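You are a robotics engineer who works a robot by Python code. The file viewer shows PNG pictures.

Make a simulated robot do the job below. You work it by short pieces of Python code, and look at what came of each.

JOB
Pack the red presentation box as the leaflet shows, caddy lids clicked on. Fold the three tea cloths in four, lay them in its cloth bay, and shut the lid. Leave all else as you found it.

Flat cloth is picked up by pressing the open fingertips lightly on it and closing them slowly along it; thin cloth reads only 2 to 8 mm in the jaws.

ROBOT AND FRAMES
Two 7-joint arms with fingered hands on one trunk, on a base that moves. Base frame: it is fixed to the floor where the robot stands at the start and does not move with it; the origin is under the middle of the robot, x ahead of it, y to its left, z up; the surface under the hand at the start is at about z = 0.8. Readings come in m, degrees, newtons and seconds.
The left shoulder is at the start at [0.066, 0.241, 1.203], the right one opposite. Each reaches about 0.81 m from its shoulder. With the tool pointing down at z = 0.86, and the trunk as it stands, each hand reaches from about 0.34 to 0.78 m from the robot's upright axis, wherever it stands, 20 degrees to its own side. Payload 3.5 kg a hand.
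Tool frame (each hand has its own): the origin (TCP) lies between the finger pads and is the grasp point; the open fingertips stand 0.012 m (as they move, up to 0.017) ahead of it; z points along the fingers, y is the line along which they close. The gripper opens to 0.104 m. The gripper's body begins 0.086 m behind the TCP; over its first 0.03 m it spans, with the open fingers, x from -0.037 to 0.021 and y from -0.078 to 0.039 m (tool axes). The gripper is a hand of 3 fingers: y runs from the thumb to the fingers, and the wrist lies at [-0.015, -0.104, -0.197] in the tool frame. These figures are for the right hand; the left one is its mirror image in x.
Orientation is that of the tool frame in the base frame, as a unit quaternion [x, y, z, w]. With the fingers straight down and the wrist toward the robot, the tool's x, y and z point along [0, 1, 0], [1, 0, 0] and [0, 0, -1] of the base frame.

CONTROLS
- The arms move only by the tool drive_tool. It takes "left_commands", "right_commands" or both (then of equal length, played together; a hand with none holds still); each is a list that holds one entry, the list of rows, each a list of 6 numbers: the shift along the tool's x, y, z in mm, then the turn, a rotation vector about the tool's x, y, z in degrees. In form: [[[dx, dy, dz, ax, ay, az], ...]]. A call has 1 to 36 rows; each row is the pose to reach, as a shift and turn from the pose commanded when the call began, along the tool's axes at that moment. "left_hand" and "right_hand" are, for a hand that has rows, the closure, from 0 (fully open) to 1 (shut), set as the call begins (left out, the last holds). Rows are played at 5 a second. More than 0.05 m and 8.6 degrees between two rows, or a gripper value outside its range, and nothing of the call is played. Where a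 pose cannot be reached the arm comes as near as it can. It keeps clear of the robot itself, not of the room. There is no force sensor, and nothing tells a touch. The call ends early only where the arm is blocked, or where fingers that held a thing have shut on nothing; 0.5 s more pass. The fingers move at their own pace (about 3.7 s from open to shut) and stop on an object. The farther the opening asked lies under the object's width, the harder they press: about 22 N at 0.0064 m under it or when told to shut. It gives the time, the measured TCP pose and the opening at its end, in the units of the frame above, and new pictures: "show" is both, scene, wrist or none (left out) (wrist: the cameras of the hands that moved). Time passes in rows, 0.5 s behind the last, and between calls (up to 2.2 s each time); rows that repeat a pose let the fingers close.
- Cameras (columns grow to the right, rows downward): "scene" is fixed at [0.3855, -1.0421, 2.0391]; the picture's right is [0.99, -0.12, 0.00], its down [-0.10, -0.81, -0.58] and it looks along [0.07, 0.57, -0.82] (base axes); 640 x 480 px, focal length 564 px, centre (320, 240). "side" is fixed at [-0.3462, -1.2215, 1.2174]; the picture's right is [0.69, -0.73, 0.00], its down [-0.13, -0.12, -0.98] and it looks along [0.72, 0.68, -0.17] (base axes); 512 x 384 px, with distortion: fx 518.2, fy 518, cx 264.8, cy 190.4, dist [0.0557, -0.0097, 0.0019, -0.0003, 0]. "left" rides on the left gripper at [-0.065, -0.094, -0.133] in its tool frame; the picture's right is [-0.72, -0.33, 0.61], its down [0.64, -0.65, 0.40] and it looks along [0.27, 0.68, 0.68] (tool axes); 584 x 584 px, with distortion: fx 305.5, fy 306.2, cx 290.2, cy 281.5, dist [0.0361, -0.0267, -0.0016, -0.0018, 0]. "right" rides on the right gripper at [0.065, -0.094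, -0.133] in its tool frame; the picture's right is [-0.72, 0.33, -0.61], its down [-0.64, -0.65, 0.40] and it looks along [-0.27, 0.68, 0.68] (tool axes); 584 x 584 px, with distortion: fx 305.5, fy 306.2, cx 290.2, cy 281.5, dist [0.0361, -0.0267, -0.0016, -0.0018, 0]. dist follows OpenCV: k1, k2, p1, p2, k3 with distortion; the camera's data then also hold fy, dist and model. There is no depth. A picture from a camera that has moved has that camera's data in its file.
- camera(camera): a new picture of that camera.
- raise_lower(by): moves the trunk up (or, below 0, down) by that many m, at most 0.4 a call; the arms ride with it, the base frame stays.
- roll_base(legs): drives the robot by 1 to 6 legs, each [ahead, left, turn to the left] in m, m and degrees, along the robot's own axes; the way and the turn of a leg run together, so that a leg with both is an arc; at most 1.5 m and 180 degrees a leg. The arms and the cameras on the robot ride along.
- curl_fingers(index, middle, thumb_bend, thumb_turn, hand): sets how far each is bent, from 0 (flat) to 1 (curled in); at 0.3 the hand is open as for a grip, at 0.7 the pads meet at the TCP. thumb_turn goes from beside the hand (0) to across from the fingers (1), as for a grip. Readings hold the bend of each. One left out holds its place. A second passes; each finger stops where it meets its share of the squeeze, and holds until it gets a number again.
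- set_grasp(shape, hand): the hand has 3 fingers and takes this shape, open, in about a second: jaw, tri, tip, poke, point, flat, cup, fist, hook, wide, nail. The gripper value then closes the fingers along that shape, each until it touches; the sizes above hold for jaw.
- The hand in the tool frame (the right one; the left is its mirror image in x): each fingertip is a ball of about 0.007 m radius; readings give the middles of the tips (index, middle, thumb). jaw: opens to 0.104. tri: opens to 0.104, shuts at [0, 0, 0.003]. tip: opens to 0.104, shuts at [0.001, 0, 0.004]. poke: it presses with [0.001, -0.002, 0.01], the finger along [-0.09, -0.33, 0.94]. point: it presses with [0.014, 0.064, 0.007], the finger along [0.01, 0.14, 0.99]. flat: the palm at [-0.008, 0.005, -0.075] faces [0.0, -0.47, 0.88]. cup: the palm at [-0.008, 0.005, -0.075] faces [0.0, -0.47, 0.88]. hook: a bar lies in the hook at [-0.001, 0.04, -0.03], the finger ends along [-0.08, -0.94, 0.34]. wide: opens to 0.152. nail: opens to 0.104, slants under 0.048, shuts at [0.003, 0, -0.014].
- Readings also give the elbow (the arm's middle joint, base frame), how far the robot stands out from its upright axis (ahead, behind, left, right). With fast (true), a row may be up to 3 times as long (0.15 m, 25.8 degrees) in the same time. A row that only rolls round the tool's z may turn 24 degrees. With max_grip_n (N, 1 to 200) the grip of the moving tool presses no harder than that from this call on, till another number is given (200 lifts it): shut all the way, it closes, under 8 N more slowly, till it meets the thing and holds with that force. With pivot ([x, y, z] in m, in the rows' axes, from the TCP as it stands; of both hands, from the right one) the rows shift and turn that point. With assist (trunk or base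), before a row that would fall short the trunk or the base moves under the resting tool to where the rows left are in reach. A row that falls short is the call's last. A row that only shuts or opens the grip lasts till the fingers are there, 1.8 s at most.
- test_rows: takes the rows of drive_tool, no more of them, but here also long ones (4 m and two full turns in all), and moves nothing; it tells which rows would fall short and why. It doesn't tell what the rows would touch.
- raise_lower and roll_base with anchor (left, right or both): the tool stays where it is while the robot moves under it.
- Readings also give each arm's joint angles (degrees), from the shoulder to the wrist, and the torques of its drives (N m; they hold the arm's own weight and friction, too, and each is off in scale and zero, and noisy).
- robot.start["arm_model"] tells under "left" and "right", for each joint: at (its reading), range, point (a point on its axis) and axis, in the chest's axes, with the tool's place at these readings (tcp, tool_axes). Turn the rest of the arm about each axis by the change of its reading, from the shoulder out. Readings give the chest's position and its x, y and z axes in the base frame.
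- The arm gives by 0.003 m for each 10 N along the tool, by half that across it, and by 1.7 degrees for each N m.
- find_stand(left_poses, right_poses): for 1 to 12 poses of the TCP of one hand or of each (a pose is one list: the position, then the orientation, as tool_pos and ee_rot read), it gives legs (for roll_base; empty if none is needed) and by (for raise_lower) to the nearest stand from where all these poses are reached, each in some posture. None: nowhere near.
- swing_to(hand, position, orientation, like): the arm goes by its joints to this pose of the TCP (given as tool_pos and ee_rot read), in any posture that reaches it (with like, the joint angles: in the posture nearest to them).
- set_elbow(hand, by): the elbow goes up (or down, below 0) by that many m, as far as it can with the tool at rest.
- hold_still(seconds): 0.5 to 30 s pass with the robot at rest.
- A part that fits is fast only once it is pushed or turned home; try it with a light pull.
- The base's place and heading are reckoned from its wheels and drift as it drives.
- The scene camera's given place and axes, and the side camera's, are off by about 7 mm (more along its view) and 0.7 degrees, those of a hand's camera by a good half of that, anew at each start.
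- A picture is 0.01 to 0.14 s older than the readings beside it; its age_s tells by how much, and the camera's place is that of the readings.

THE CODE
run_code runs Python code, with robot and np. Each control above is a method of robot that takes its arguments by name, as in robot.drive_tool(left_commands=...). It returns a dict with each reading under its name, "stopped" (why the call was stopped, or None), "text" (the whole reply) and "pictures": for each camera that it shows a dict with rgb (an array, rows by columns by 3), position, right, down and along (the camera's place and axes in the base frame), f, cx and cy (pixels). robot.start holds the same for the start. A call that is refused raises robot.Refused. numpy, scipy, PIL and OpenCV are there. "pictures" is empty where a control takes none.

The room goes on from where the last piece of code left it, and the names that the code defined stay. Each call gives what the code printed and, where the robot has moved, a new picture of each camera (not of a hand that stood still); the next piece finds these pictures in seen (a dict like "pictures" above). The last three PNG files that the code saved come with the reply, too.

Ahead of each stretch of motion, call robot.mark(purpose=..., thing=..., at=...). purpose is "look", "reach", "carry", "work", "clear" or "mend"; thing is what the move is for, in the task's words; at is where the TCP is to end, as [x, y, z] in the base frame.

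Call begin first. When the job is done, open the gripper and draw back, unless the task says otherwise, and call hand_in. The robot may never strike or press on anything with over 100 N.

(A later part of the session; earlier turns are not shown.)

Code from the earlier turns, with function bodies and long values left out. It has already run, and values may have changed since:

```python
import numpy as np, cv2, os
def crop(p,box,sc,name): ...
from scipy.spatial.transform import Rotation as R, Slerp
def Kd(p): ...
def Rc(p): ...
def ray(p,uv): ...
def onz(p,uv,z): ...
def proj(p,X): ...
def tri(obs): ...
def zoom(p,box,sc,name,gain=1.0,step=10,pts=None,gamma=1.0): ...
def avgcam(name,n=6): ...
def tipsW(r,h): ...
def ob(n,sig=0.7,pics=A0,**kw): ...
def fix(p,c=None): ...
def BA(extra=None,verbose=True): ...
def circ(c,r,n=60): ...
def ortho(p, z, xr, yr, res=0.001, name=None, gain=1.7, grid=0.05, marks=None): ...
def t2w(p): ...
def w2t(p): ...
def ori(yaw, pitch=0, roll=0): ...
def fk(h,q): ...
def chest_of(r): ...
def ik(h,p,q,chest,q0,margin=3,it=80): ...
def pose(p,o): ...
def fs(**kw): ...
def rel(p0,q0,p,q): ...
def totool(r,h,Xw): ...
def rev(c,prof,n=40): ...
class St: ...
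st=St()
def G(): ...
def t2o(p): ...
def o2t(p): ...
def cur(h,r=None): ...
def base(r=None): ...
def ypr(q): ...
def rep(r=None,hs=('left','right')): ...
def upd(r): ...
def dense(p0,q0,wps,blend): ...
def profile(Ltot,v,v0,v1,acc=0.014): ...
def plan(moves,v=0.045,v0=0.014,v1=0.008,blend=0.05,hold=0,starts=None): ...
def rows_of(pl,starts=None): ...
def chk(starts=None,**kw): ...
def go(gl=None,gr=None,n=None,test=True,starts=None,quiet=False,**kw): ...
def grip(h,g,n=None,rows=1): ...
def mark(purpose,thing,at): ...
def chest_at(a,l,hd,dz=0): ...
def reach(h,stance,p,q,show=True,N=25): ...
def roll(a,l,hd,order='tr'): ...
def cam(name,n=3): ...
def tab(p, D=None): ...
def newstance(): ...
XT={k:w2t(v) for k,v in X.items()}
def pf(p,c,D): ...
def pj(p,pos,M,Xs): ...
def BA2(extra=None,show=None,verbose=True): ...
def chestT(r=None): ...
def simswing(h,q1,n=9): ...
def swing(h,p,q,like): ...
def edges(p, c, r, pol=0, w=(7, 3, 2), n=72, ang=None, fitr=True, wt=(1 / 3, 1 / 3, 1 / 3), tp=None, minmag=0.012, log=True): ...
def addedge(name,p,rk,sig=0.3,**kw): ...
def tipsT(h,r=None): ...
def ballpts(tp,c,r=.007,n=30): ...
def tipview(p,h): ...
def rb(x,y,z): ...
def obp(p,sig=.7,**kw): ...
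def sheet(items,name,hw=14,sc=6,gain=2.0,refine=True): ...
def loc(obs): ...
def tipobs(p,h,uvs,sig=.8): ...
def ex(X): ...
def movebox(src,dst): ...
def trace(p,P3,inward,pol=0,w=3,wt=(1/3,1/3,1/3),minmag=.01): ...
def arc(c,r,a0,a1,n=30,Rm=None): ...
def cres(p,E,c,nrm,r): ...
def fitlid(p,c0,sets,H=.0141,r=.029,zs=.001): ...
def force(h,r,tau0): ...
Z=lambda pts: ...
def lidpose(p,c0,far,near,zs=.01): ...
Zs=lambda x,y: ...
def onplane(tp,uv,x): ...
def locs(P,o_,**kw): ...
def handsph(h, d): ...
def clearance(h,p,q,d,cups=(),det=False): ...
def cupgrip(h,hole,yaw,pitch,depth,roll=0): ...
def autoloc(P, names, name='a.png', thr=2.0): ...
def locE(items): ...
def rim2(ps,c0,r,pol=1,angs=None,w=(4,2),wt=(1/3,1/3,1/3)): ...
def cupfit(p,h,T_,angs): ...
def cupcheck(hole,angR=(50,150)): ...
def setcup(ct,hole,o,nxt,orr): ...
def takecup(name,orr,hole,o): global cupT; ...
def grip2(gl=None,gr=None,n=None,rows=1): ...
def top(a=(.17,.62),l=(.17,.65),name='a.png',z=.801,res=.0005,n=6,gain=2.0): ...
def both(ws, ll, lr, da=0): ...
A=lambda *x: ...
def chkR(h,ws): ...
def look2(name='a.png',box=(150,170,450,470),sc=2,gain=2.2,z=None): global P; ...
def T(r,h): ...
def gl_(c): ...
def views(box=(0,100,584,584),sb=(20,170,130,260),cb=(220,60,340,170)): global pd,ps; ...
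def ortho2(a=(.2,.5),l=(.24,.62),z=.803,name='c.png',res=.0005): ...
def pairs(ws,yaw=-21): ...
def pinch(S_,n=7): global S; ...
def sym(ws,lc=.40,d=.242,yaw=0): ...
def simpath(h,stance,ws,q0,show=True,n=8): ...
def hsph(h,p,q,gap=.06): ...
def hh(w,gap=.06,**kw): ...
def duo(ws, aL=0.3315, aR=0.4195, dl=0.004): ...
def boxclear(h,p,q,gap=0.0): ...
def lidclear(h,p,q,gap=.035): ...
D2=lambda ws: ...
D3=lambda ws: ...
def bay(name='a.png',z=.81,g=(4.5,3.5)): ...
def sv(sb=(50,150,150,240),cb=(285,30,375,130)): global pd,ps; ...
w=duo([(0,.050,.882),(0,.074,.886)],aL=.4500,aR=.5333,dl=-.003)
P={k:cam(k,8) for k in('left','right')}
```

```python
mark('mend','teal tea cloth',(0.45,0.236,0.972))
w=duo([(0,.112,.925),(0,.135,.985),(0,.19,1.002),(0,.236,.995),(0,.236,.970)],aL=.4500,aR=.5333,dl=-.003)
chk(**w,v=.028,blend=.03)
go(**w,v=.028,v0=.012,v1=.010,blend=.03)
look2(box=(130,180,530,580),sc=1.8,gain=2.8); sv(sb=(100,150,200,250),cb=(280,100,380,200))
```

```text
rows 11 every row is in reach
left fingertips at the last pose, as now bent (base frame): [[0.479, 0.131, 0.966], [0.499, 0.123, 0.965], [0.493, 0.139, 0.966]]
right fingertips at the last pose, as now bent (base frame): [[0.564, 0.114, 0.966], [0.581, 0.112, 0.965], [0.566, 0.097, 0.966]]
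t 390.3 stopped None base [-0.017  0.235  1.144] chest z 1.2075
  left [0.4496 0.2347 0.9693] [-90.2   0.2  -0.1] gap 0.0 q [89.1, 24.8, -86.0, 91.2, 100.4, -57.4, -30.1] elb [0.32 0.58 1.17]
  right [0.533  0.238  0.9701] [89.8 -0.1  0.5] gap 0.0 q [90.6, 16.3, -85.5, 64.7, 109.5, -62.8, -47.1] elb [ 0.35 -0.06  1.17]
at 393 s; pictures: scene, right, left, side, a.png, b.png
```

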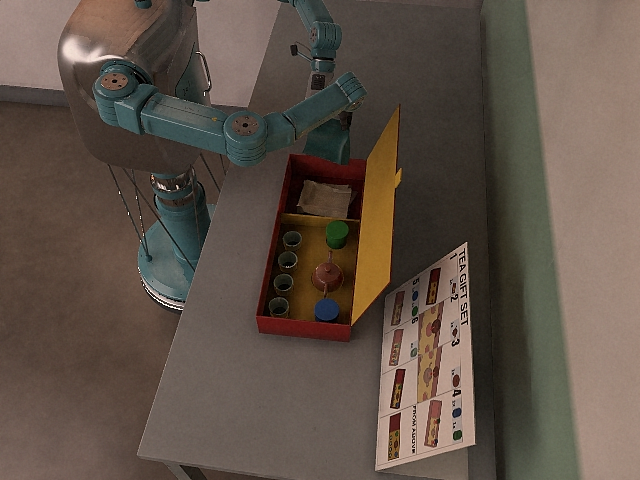

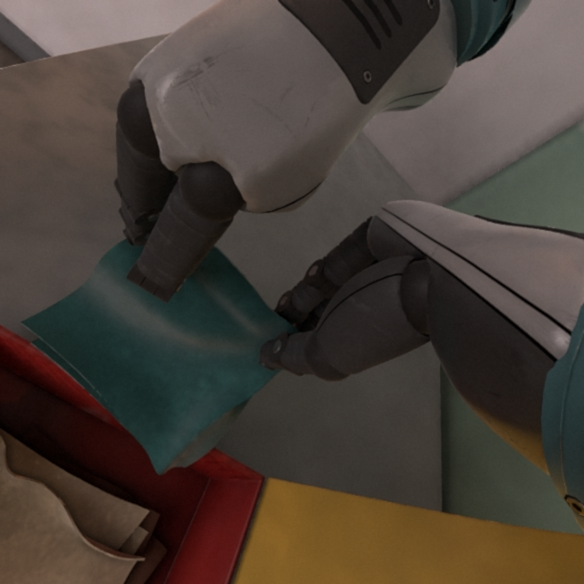

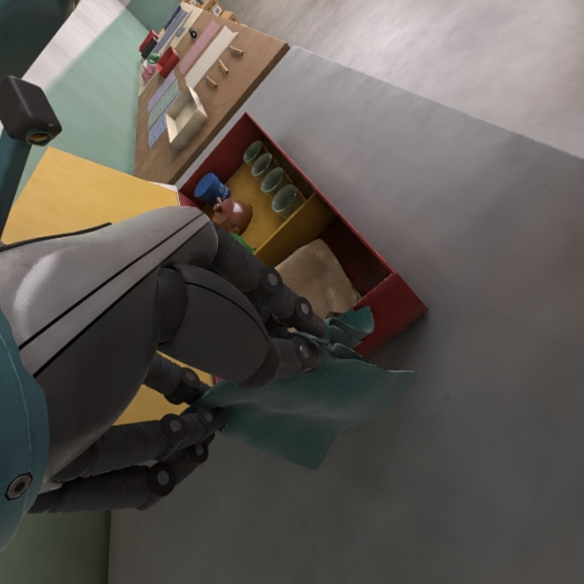

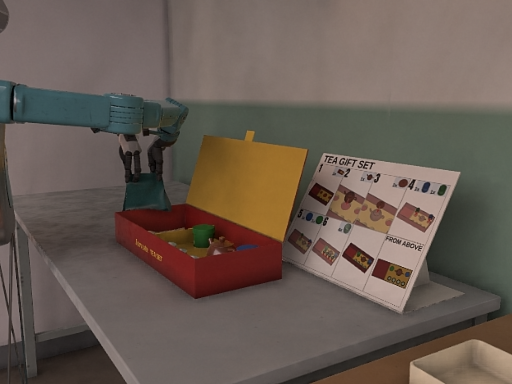

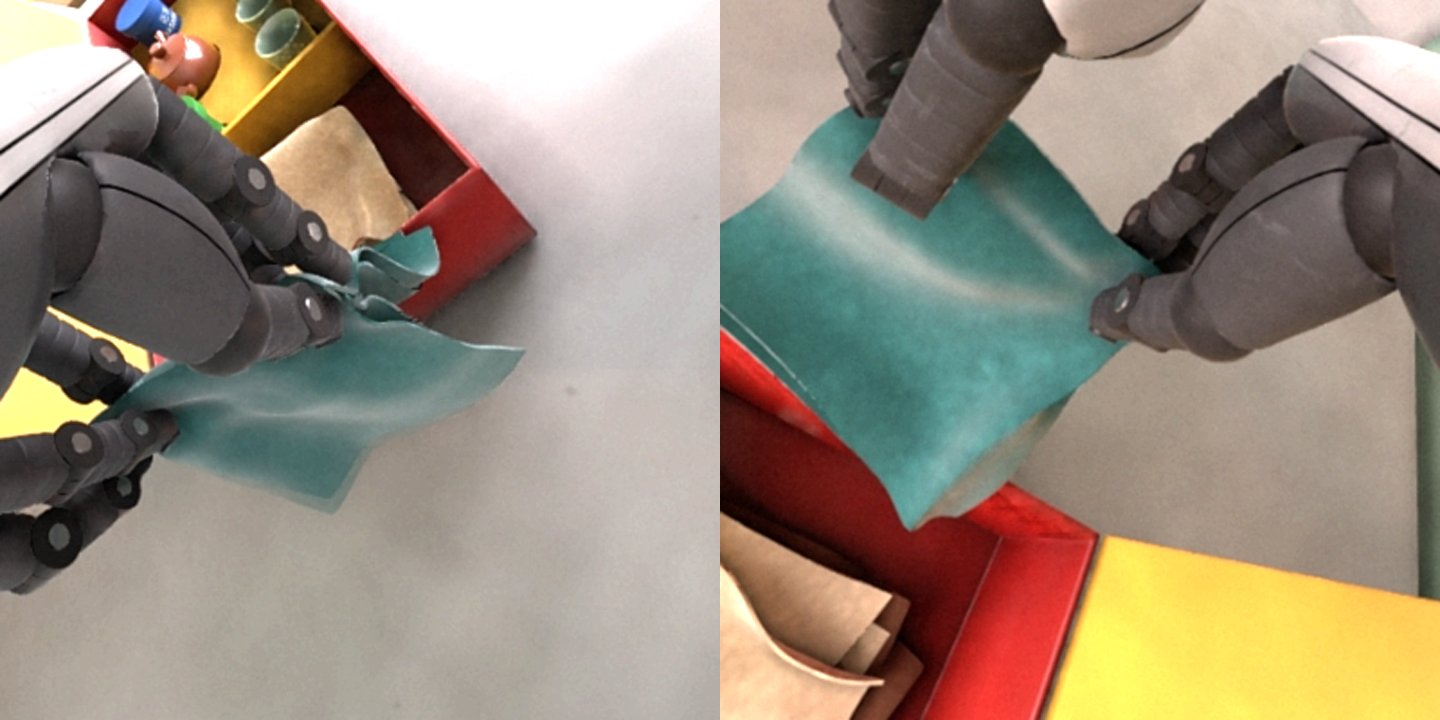

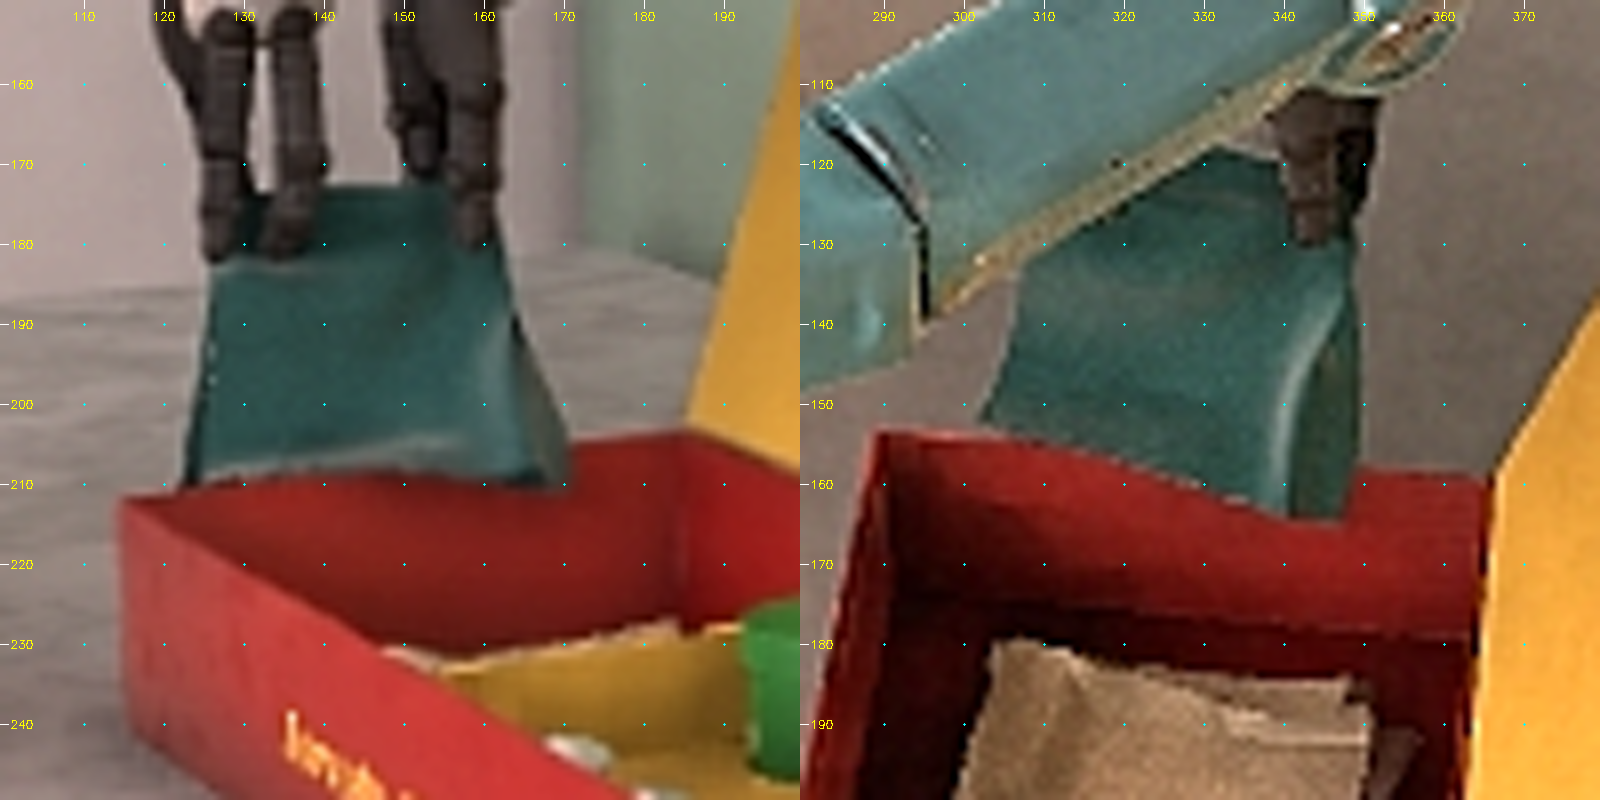

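```python
mark('mend','teal tea cloth',(0.45,0.278,0.98))
w=duo([(0,.278,.982)],aL=.4500,aR=.5333,dl=-.002)
go(**w,v=.016,v0=.010,v1=.008)
look2(box=(0,180,530,584),sc=1.5,gain=2.8); sv(sb=(100,150,200,250),cb=(280,130,380,230))
```

```text
t 394.0 stopped None base [-0.017  0.235  1.144] chest z 1.2074
  left [0.4499 0.2761 0.9819] [-89.8  -0.2  -0. ] gap 0.0 q [90.5, 31.4, -85.4, 94.8, 103.3, -59.4, -32.8] elb [0.31 0.61 1.18]
  right [0.5337 0.2792 0.9823] [90.3 -0.1 -0. ] gap 0.0 q [91.8, 9.4, -84.8, 59.3, 108.6, -63.3, -45.7] elb [ 0.35 -0.02  1.18]
at 397 s; pictures: scene, right, left, side, a.png, b.png
```

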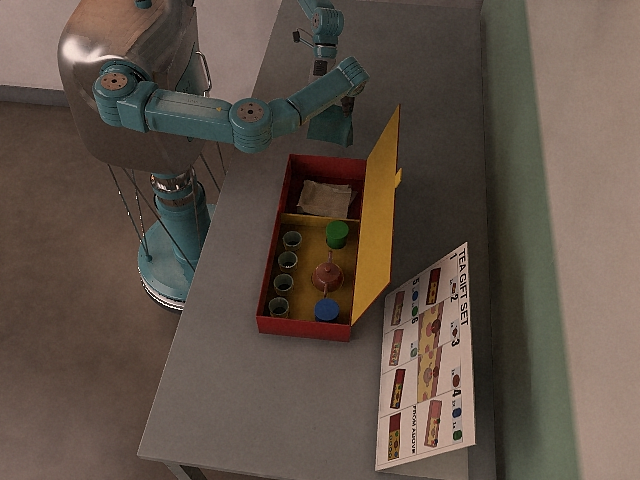

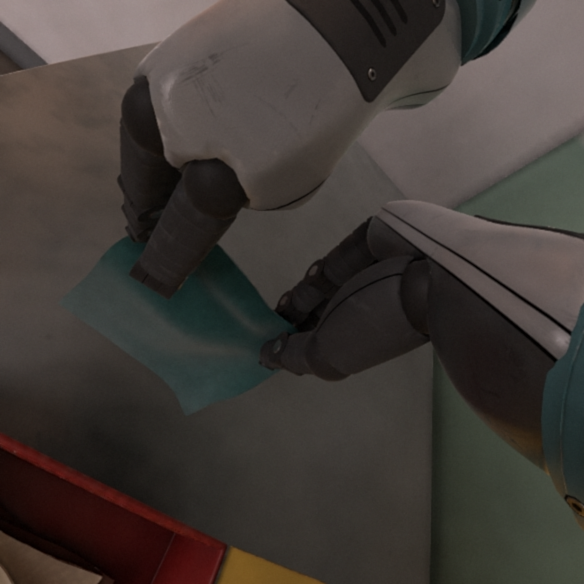

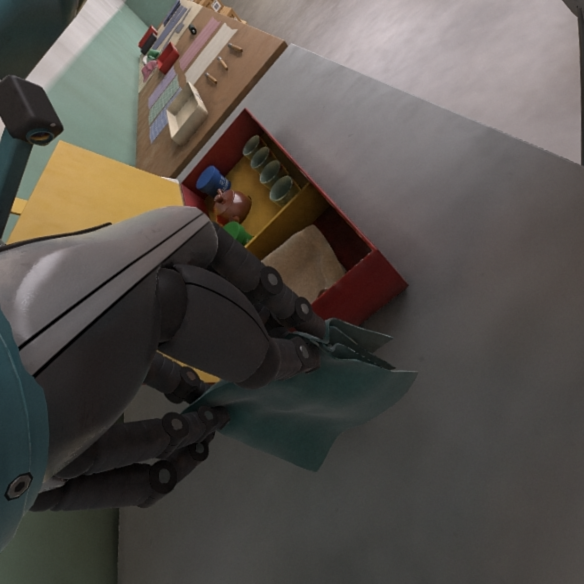

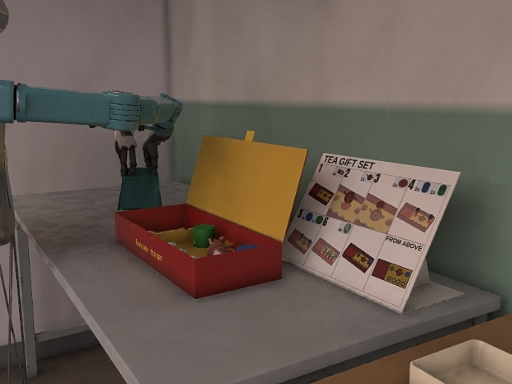

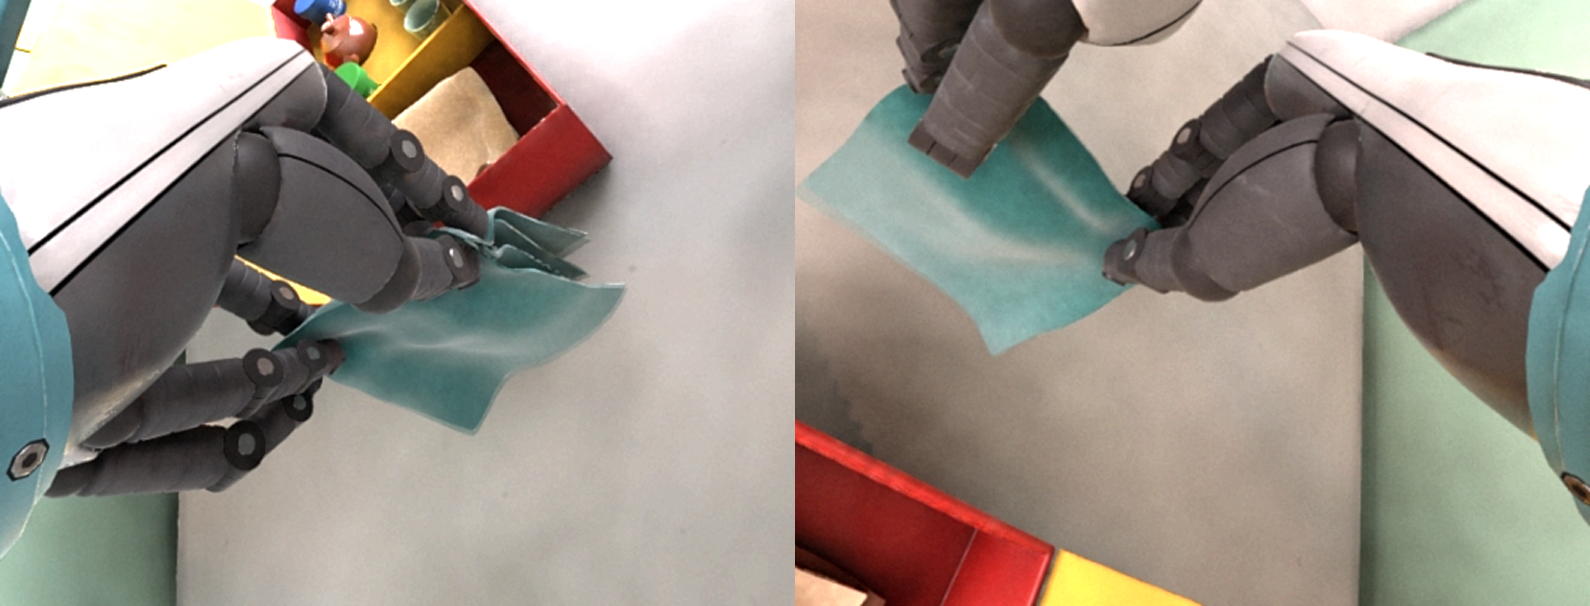

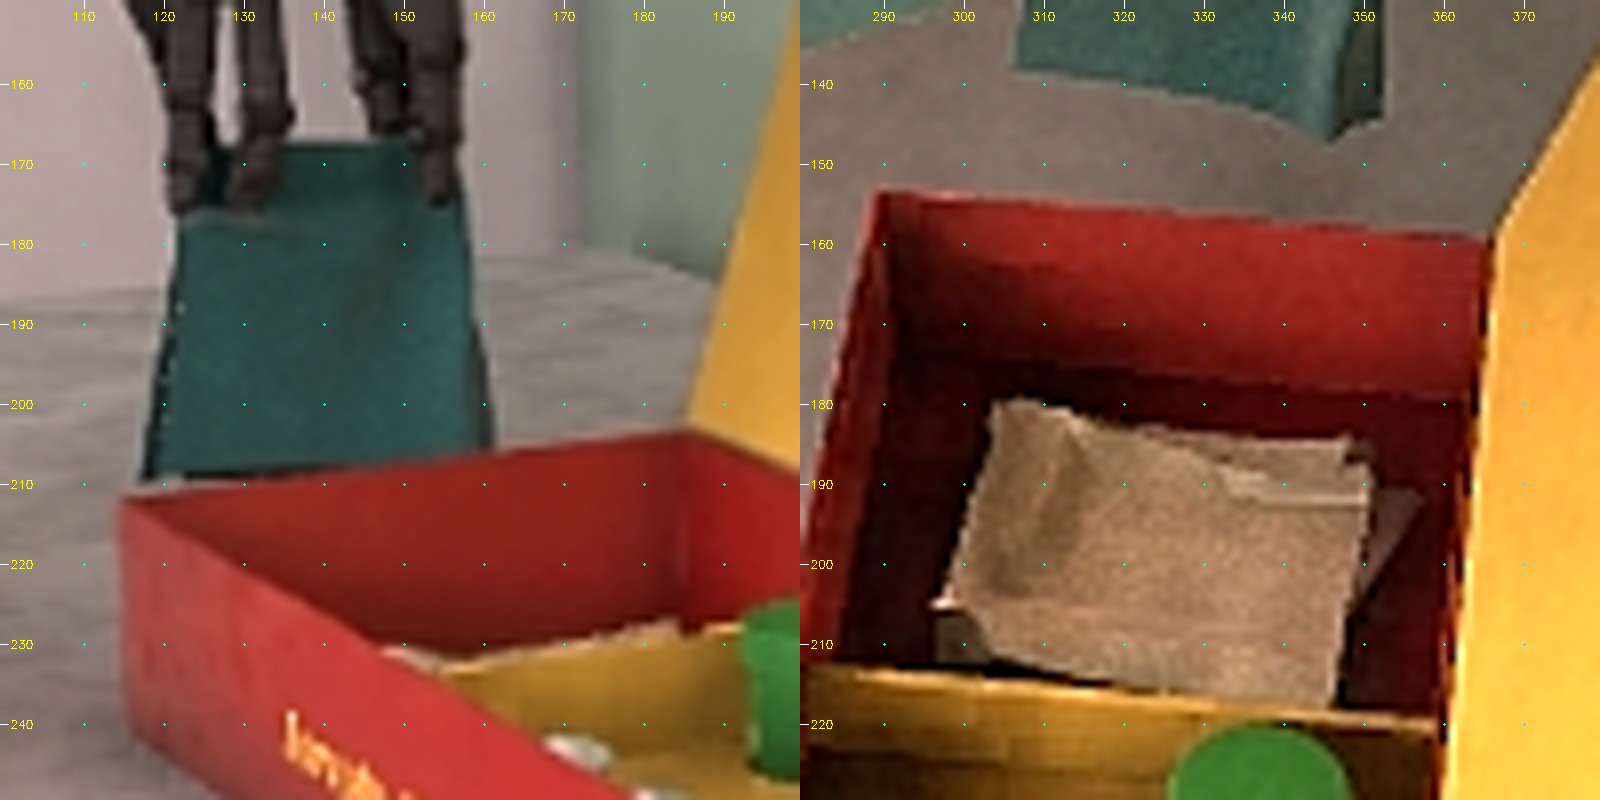

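```python
mark('carry','teal tea cloth',(0.45,0.068,0.872))
w=duo([(0,.235,.966),(0,.195,.960),(0,.15,.946),(0,.118,.917),(0,.092,.892),(0,.068,.873)],aL=.4510,aR=.5343,dl=-.002)
go(**w,v=.024,v0=.012,v1=.007,blend=.03)
P={k:cam(k,8) for k in('left','right')}
bay('a.png',z=.835,g=(4.5,3.5))
zoom(P['left'],(200,290,500,584),4,'c.png',gain=5);
```

```text
t 400.0 stopped None base [-0.017  0.235  1.144] chest z 1.2078
  left [0.4512 0.0671 0.8733] [-89.8   0.2  -0.1] gap 0.0 q [79.5, -8.3, -90.1, 55.8, 94.2, -49.6, -34.2] elb [0.32 0.41 1.12]
  right [0.5342 0.0686 0.8722] [89.7  0.  -0.1] gap 0.0 q [78.2, 35.5, -82.8, 65.7, 112.4, -63.5, -69.9] elb [ 0.3  -0.15  1.12]
at 400 s; pictures: scene, right, left, side, a.png, c.png
```

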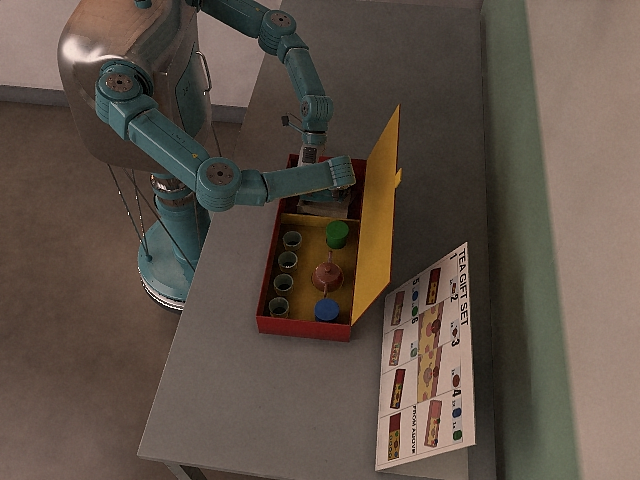

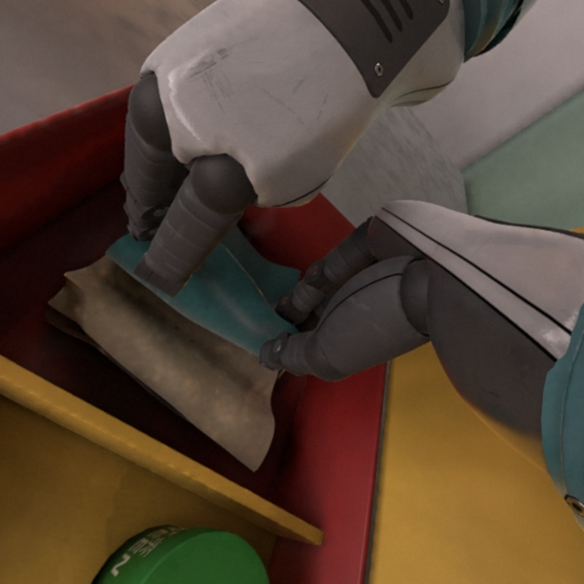

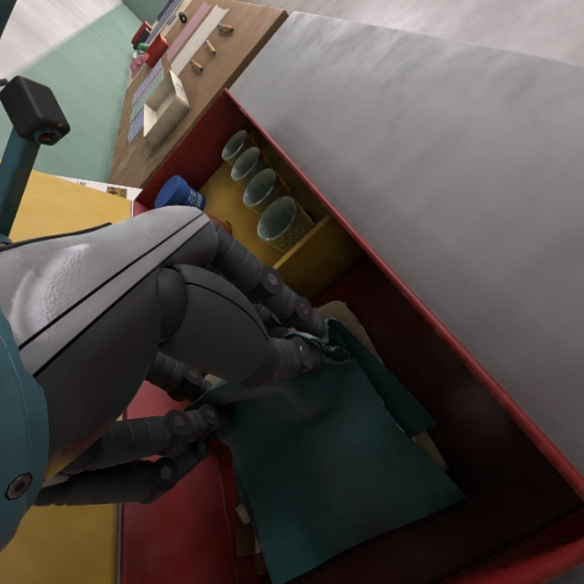

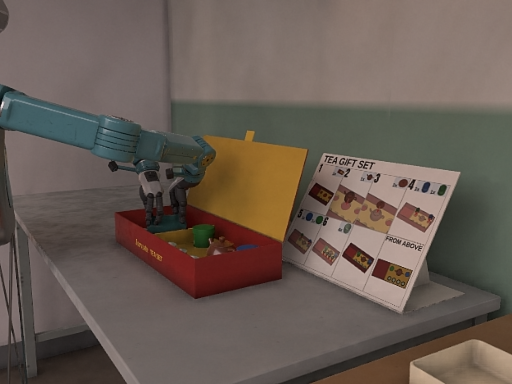

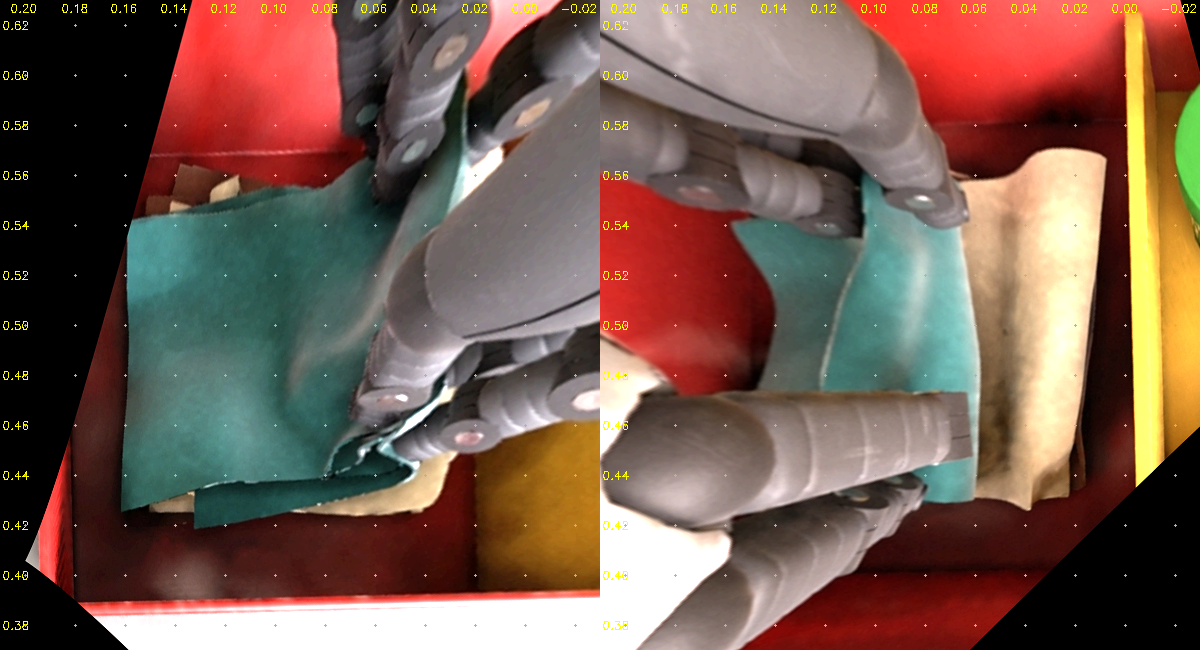

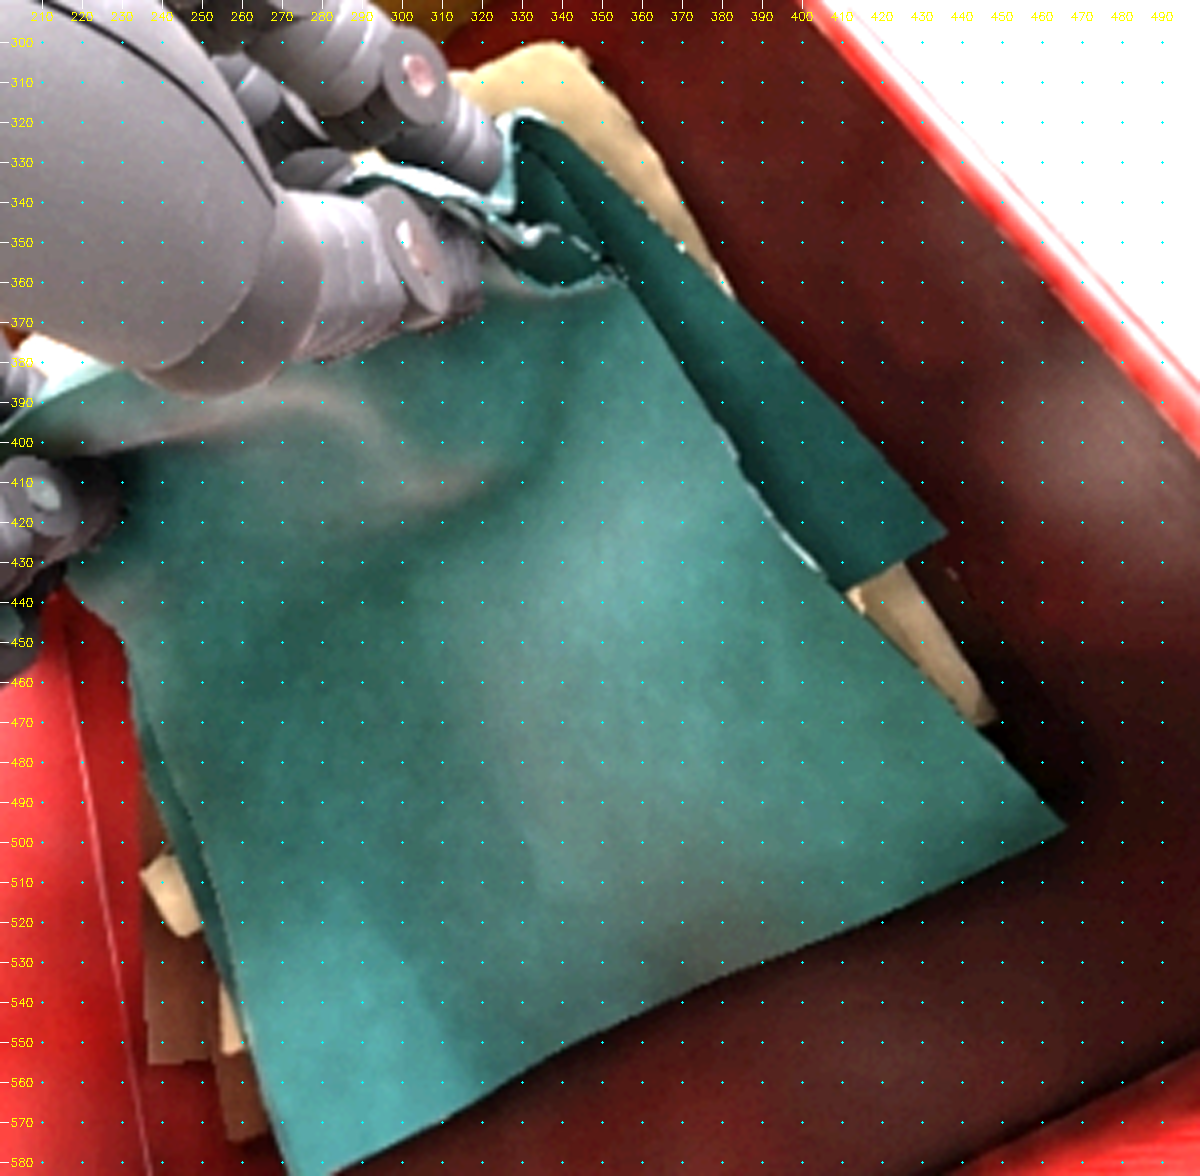

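```python
mark('clear','teal tea cloth',(0.45,0.052,0.873))
w=duo([(0,.052,.873)],aL=.4510,aR=.5343,dl=-.002)
go(**w,v=.004,v0=.004,v1=.004,gl=.74,gr=.74)
P={k:cam(k,8) for k in('left','right')}
bay('a.png',z=.845,g=(4.5,3.5))
zoom(P['left'],(150,260,500,584),3,'c.png',gain=5); sv(sb=(110,170,220,260),cb=(280,140,380,240))
```

```text
t 401.6 stopped None base [-0.017  0.235  1.144] chest z 1.2077
  left [0.4506 0.0514 0.8729] [-89.8   0.2  -0.1] gap 0.0294 q [79.1, -12.0, -89.5, 51.1, 94.3, -50.0, -35.6] elb [0.32 0.39 1.12]
  right [0.5343 0.0536 0.8736] [90.3 -0.1 -0.2] gap 0.0288 q [78.0, 36.8, -81.9, 65.1, 112.9, -65.0, -72.1] elb [ 0.3  -0.16  1.12]
at 402 s; pictures: scene, right, left, side, a.png, c.png, b.png
```

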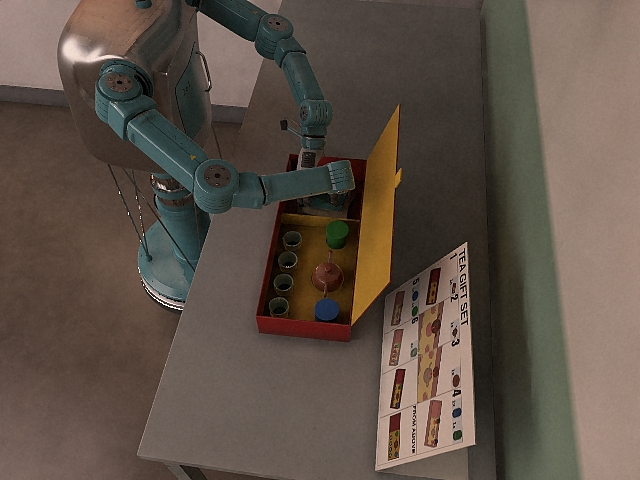

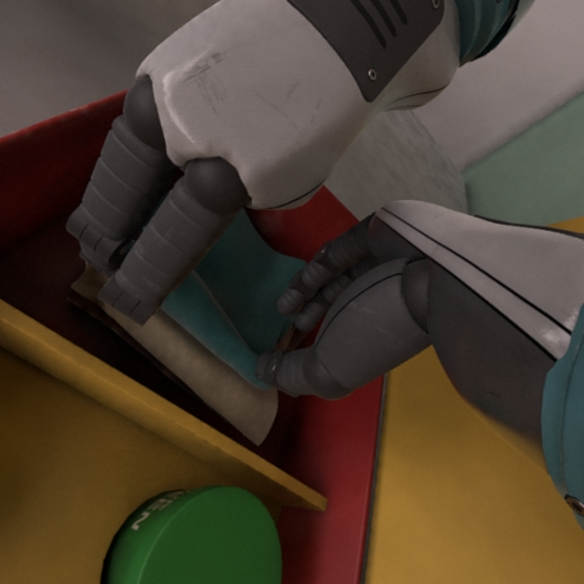

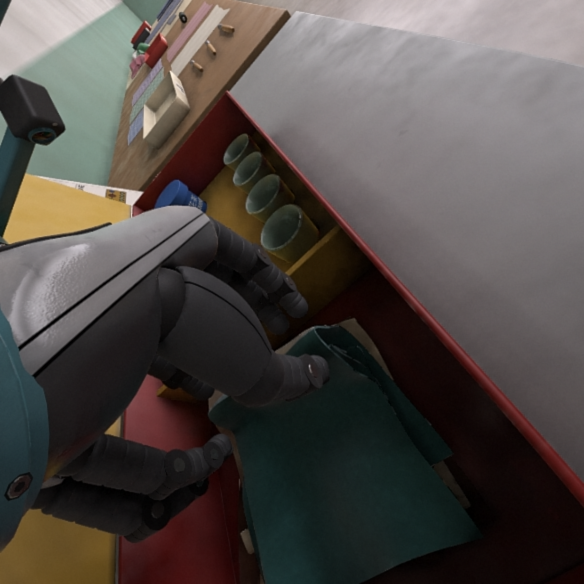

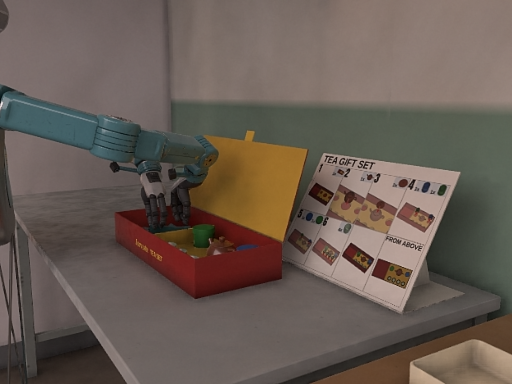

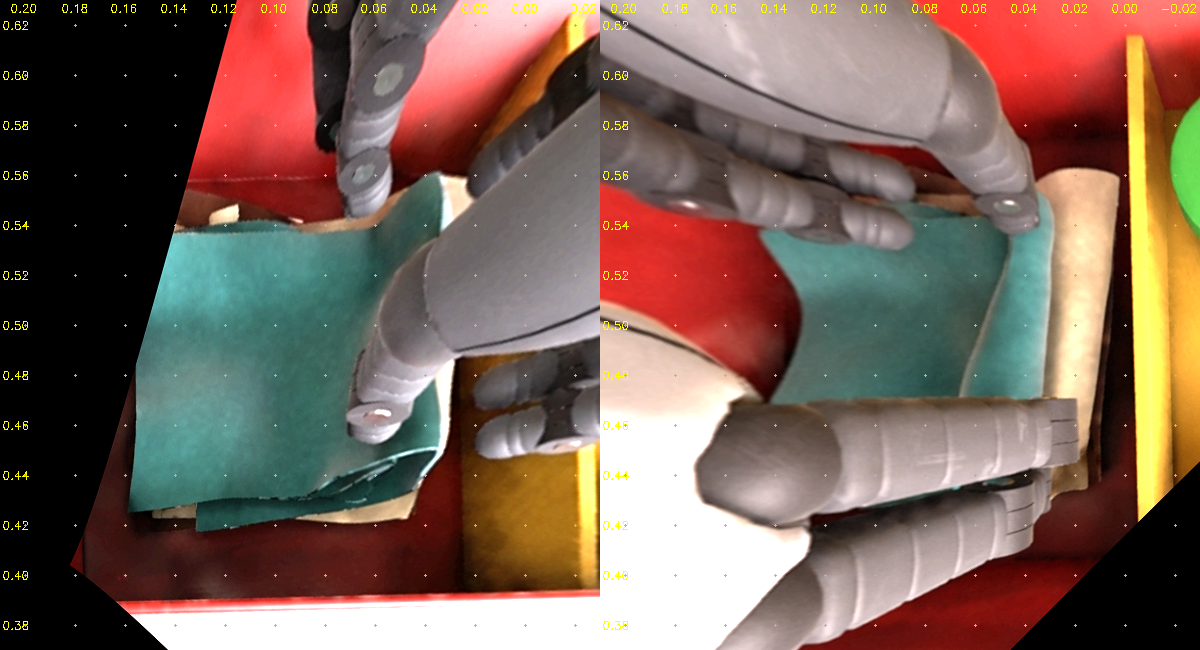

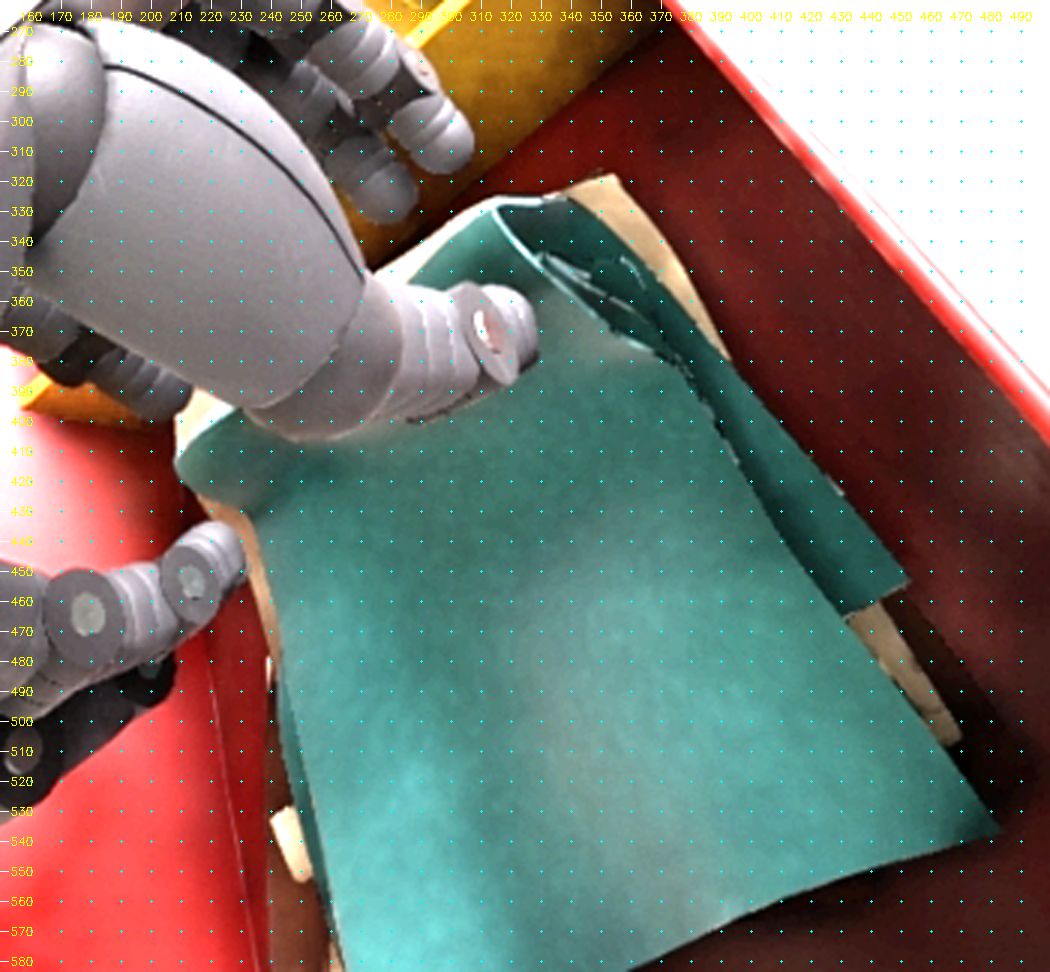

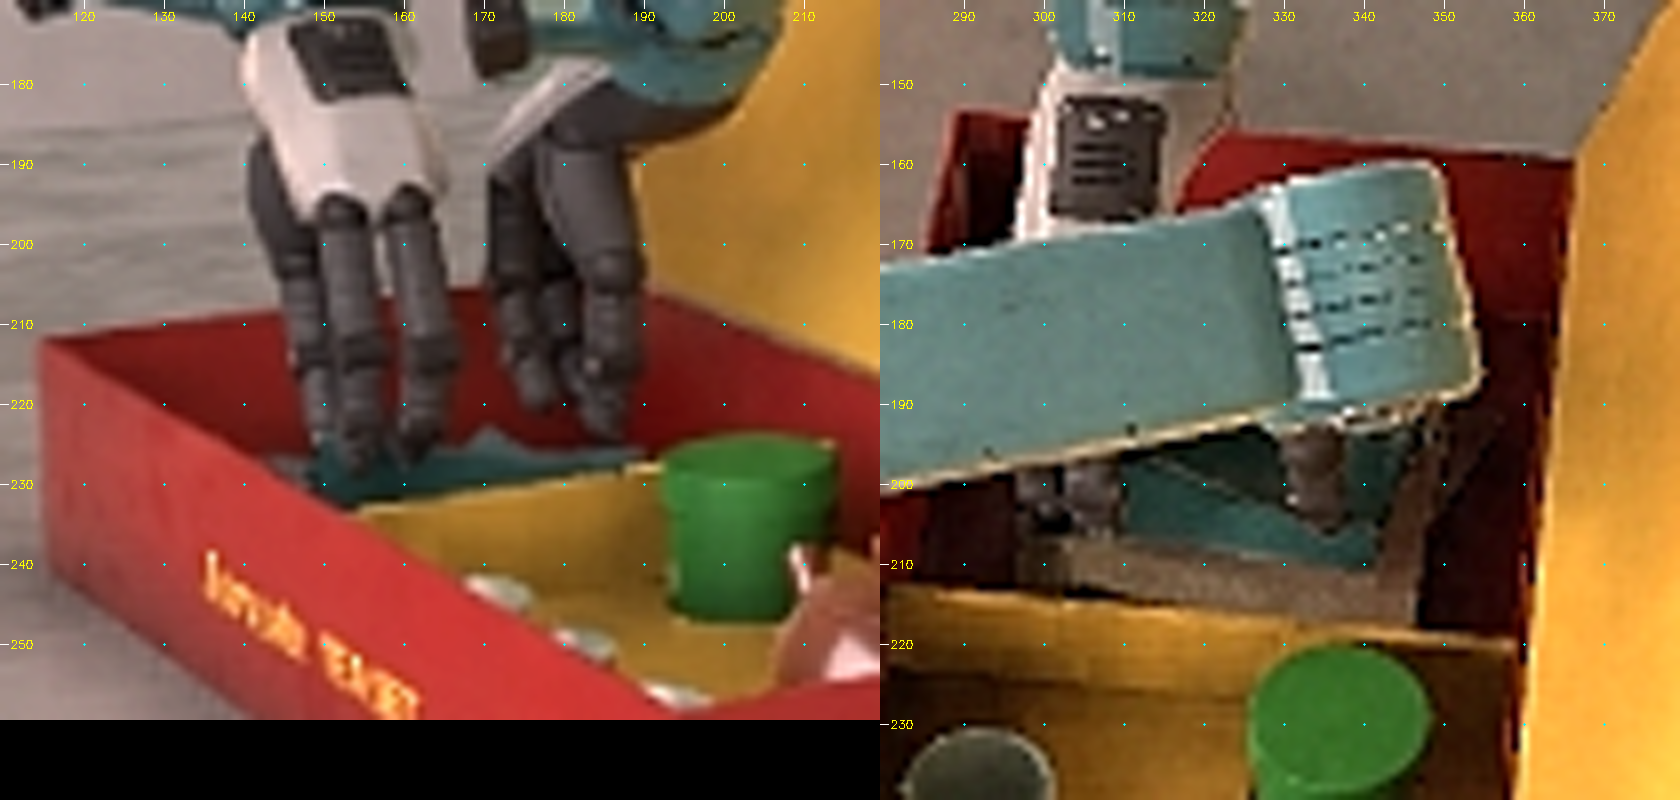

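```python
print({k:np.round(XT[k],4).tolist() for k in('FL','FR','BL','BR','LL','LR','TL','TR')})
YB=1.25; RB=R.from_euler('z',YB,degrees=True)
tabc=(XT['TL']+XT['TR'])/2; ax=(XT['BR']-XT['BL']); ax/=np.linalg.norm(ax)
H0=XT['BL']+ax*((tabc-XT['BL'])@ax); print('H0',H0.round(4),'tab r',np.linalg.norm(tabc-H0).round(4))
def lidpose(phi,pitch,r=.232,off=-.002,dl=0,H=None):
    H=H0 if H is None else H; f=np.radians(phi)
    u=RB.apply([-np.cos(f),0,np.sin(f)]); n=RB.apply([-np.sin(f),0,-np.cos(f)])
    return (H+r*u+off*n+RB.apply([0,dl,0]),ori(YB,pitch))
pit=lambda phi:np.interp(phi,[0,108.3],[55,10])
qL=st.r['left_joint angles']; qR=st.r['right_joint angles']
app=[cur('right'),(A(.53,.05,.93),ori(90)),(A(.52,.01,1.05),ori(55,5)),(A(.58,-.05,1.16),ori(15,10)),lidpose(108.3,10,.285),lidpose(108.3,10,.232)]
arc=[lidpose(p,pit(p)) for p in (96,84,72,60,48,36,24,12,0)]
o=simpath('right',tuple(base()),app+arc,qR)
```

```text
{'FL': [0.384, 0.1849, 0.8861], 'FR': [0.3971, -0.3324, 0.8864], 'BL': [0.6028, 0.1894, 0.8859], 'BR': [0.6144, -0.3268, 0.8855], 'LL': [0.6715, 0.1927, 1.0954], 'LR': [0.6833, -0.3275, 1.096], 'TL': [0.6863, -0.0495, 1.1223], 'TR': [0.6868, -0.085, 1.1222]}
H0 [ 0.6086 -0.0689  0.8857] tab r 0.2491
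  r [0.534 0.054 0.874] [90. -0. -0.] err 0.0001 [ 78.  38. -82.  67. 113. -65. -71.] elb [ 0.3  -0.16  1.12]
  r [0.53 0.05 0.93] [90.  0.  0.] err 0.0001 [ 83.  42. -81.  73. 113. -68. -65.] elb [ 0.3  -0.18  1.15]
  r [0.52 0.01 1.05] [55.  5.  0.] err 0.0 [ 95.  61. -81.  99. 103. -57. -19.] elb [ 0.23 -0.25  1.2 ]
  r [ 0.58 -0.05  1.16] [15. 10.  0.] err 0.0 [109.  60. -81.  96.  79. -65.  26.] elb [ 0.23 -0.25  1.25]
  r [ 0.7   -0.067  1.156] [ 1. 10.  0.] err 0.0 [109.  38. -84.  60.  73. -62.  24.] elb [ 0.31 -0.16  1.26]
  r [ 0.683 -0.067  1.105] [ 1. 10.  0.] err 0.0001 [104.  44. -86.  71.  69. -58.  32.] elb [ 0.29 -0.19  1.23]
  r [ 0.635 -0.068  1.116] [ 1. 15.  0.] err 0.0002 [105.  56. -86.  92.  61. -59.  44.] elb [ 0.25 -0.23  1.23]
  r [ 0.586 -0.069  1.117] [ 1. 20.  0.] err 0.0001 [103.  66. -86. 109.  53. -59.  54.] elb [ 0.21 -0.26  1.22]
  r [ 0.539 -0.07   1.107] [ 1. 25.  0.] err 0.0002 [101.  75. -86. 125.  43. -58.  63.] elb [ 0.16 -0.29  1.21]
  r [ 0.494 -0.071  1.088] [ 1. 30.  0.] err 0.0002 [ 96.  84. -88. 137.  29. -57.  73.] elb [ 0.12 -0.3   1.2 ]
  r [ 0.455 -0.072  1.059] [ 1. 35.  0.] err 0.0198 [ 64.  92. -67. 141.  12. -47.  83.] elb [ 0.08 -0.31  1.2 ]
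  r [ 0.422 -0.073  1.024] [ 1. 40.  0.] err 0.0337 [ 21.  98. -49. 141. -35. -47. 120.] elb [ 0.07 -0.31  1.23]
  r [ 0.398 -0.073  0.982] [ 1. 45.  0.] err 0.033 [ -9.  92. -37. 141. -57. -63. 125.] elb [ 0.08 -0.31  1.19]
  r [ 0.382 -0.074  0.936] [ 1. 50. -0.] err 0.017 [-20.  81. -33. 138. -67. -66. 120.] elb [ 0.05 -0.3   1.14]
  r [ 0.377 -0.074  0.888] [ 1. 55.  0.] err 0.0 [-19.  68. -37. 125. -83. -63. 126.] elb [ 0.02 -0.28  1.08]
at 402 s; pictures: none, as the robot has not moved
```

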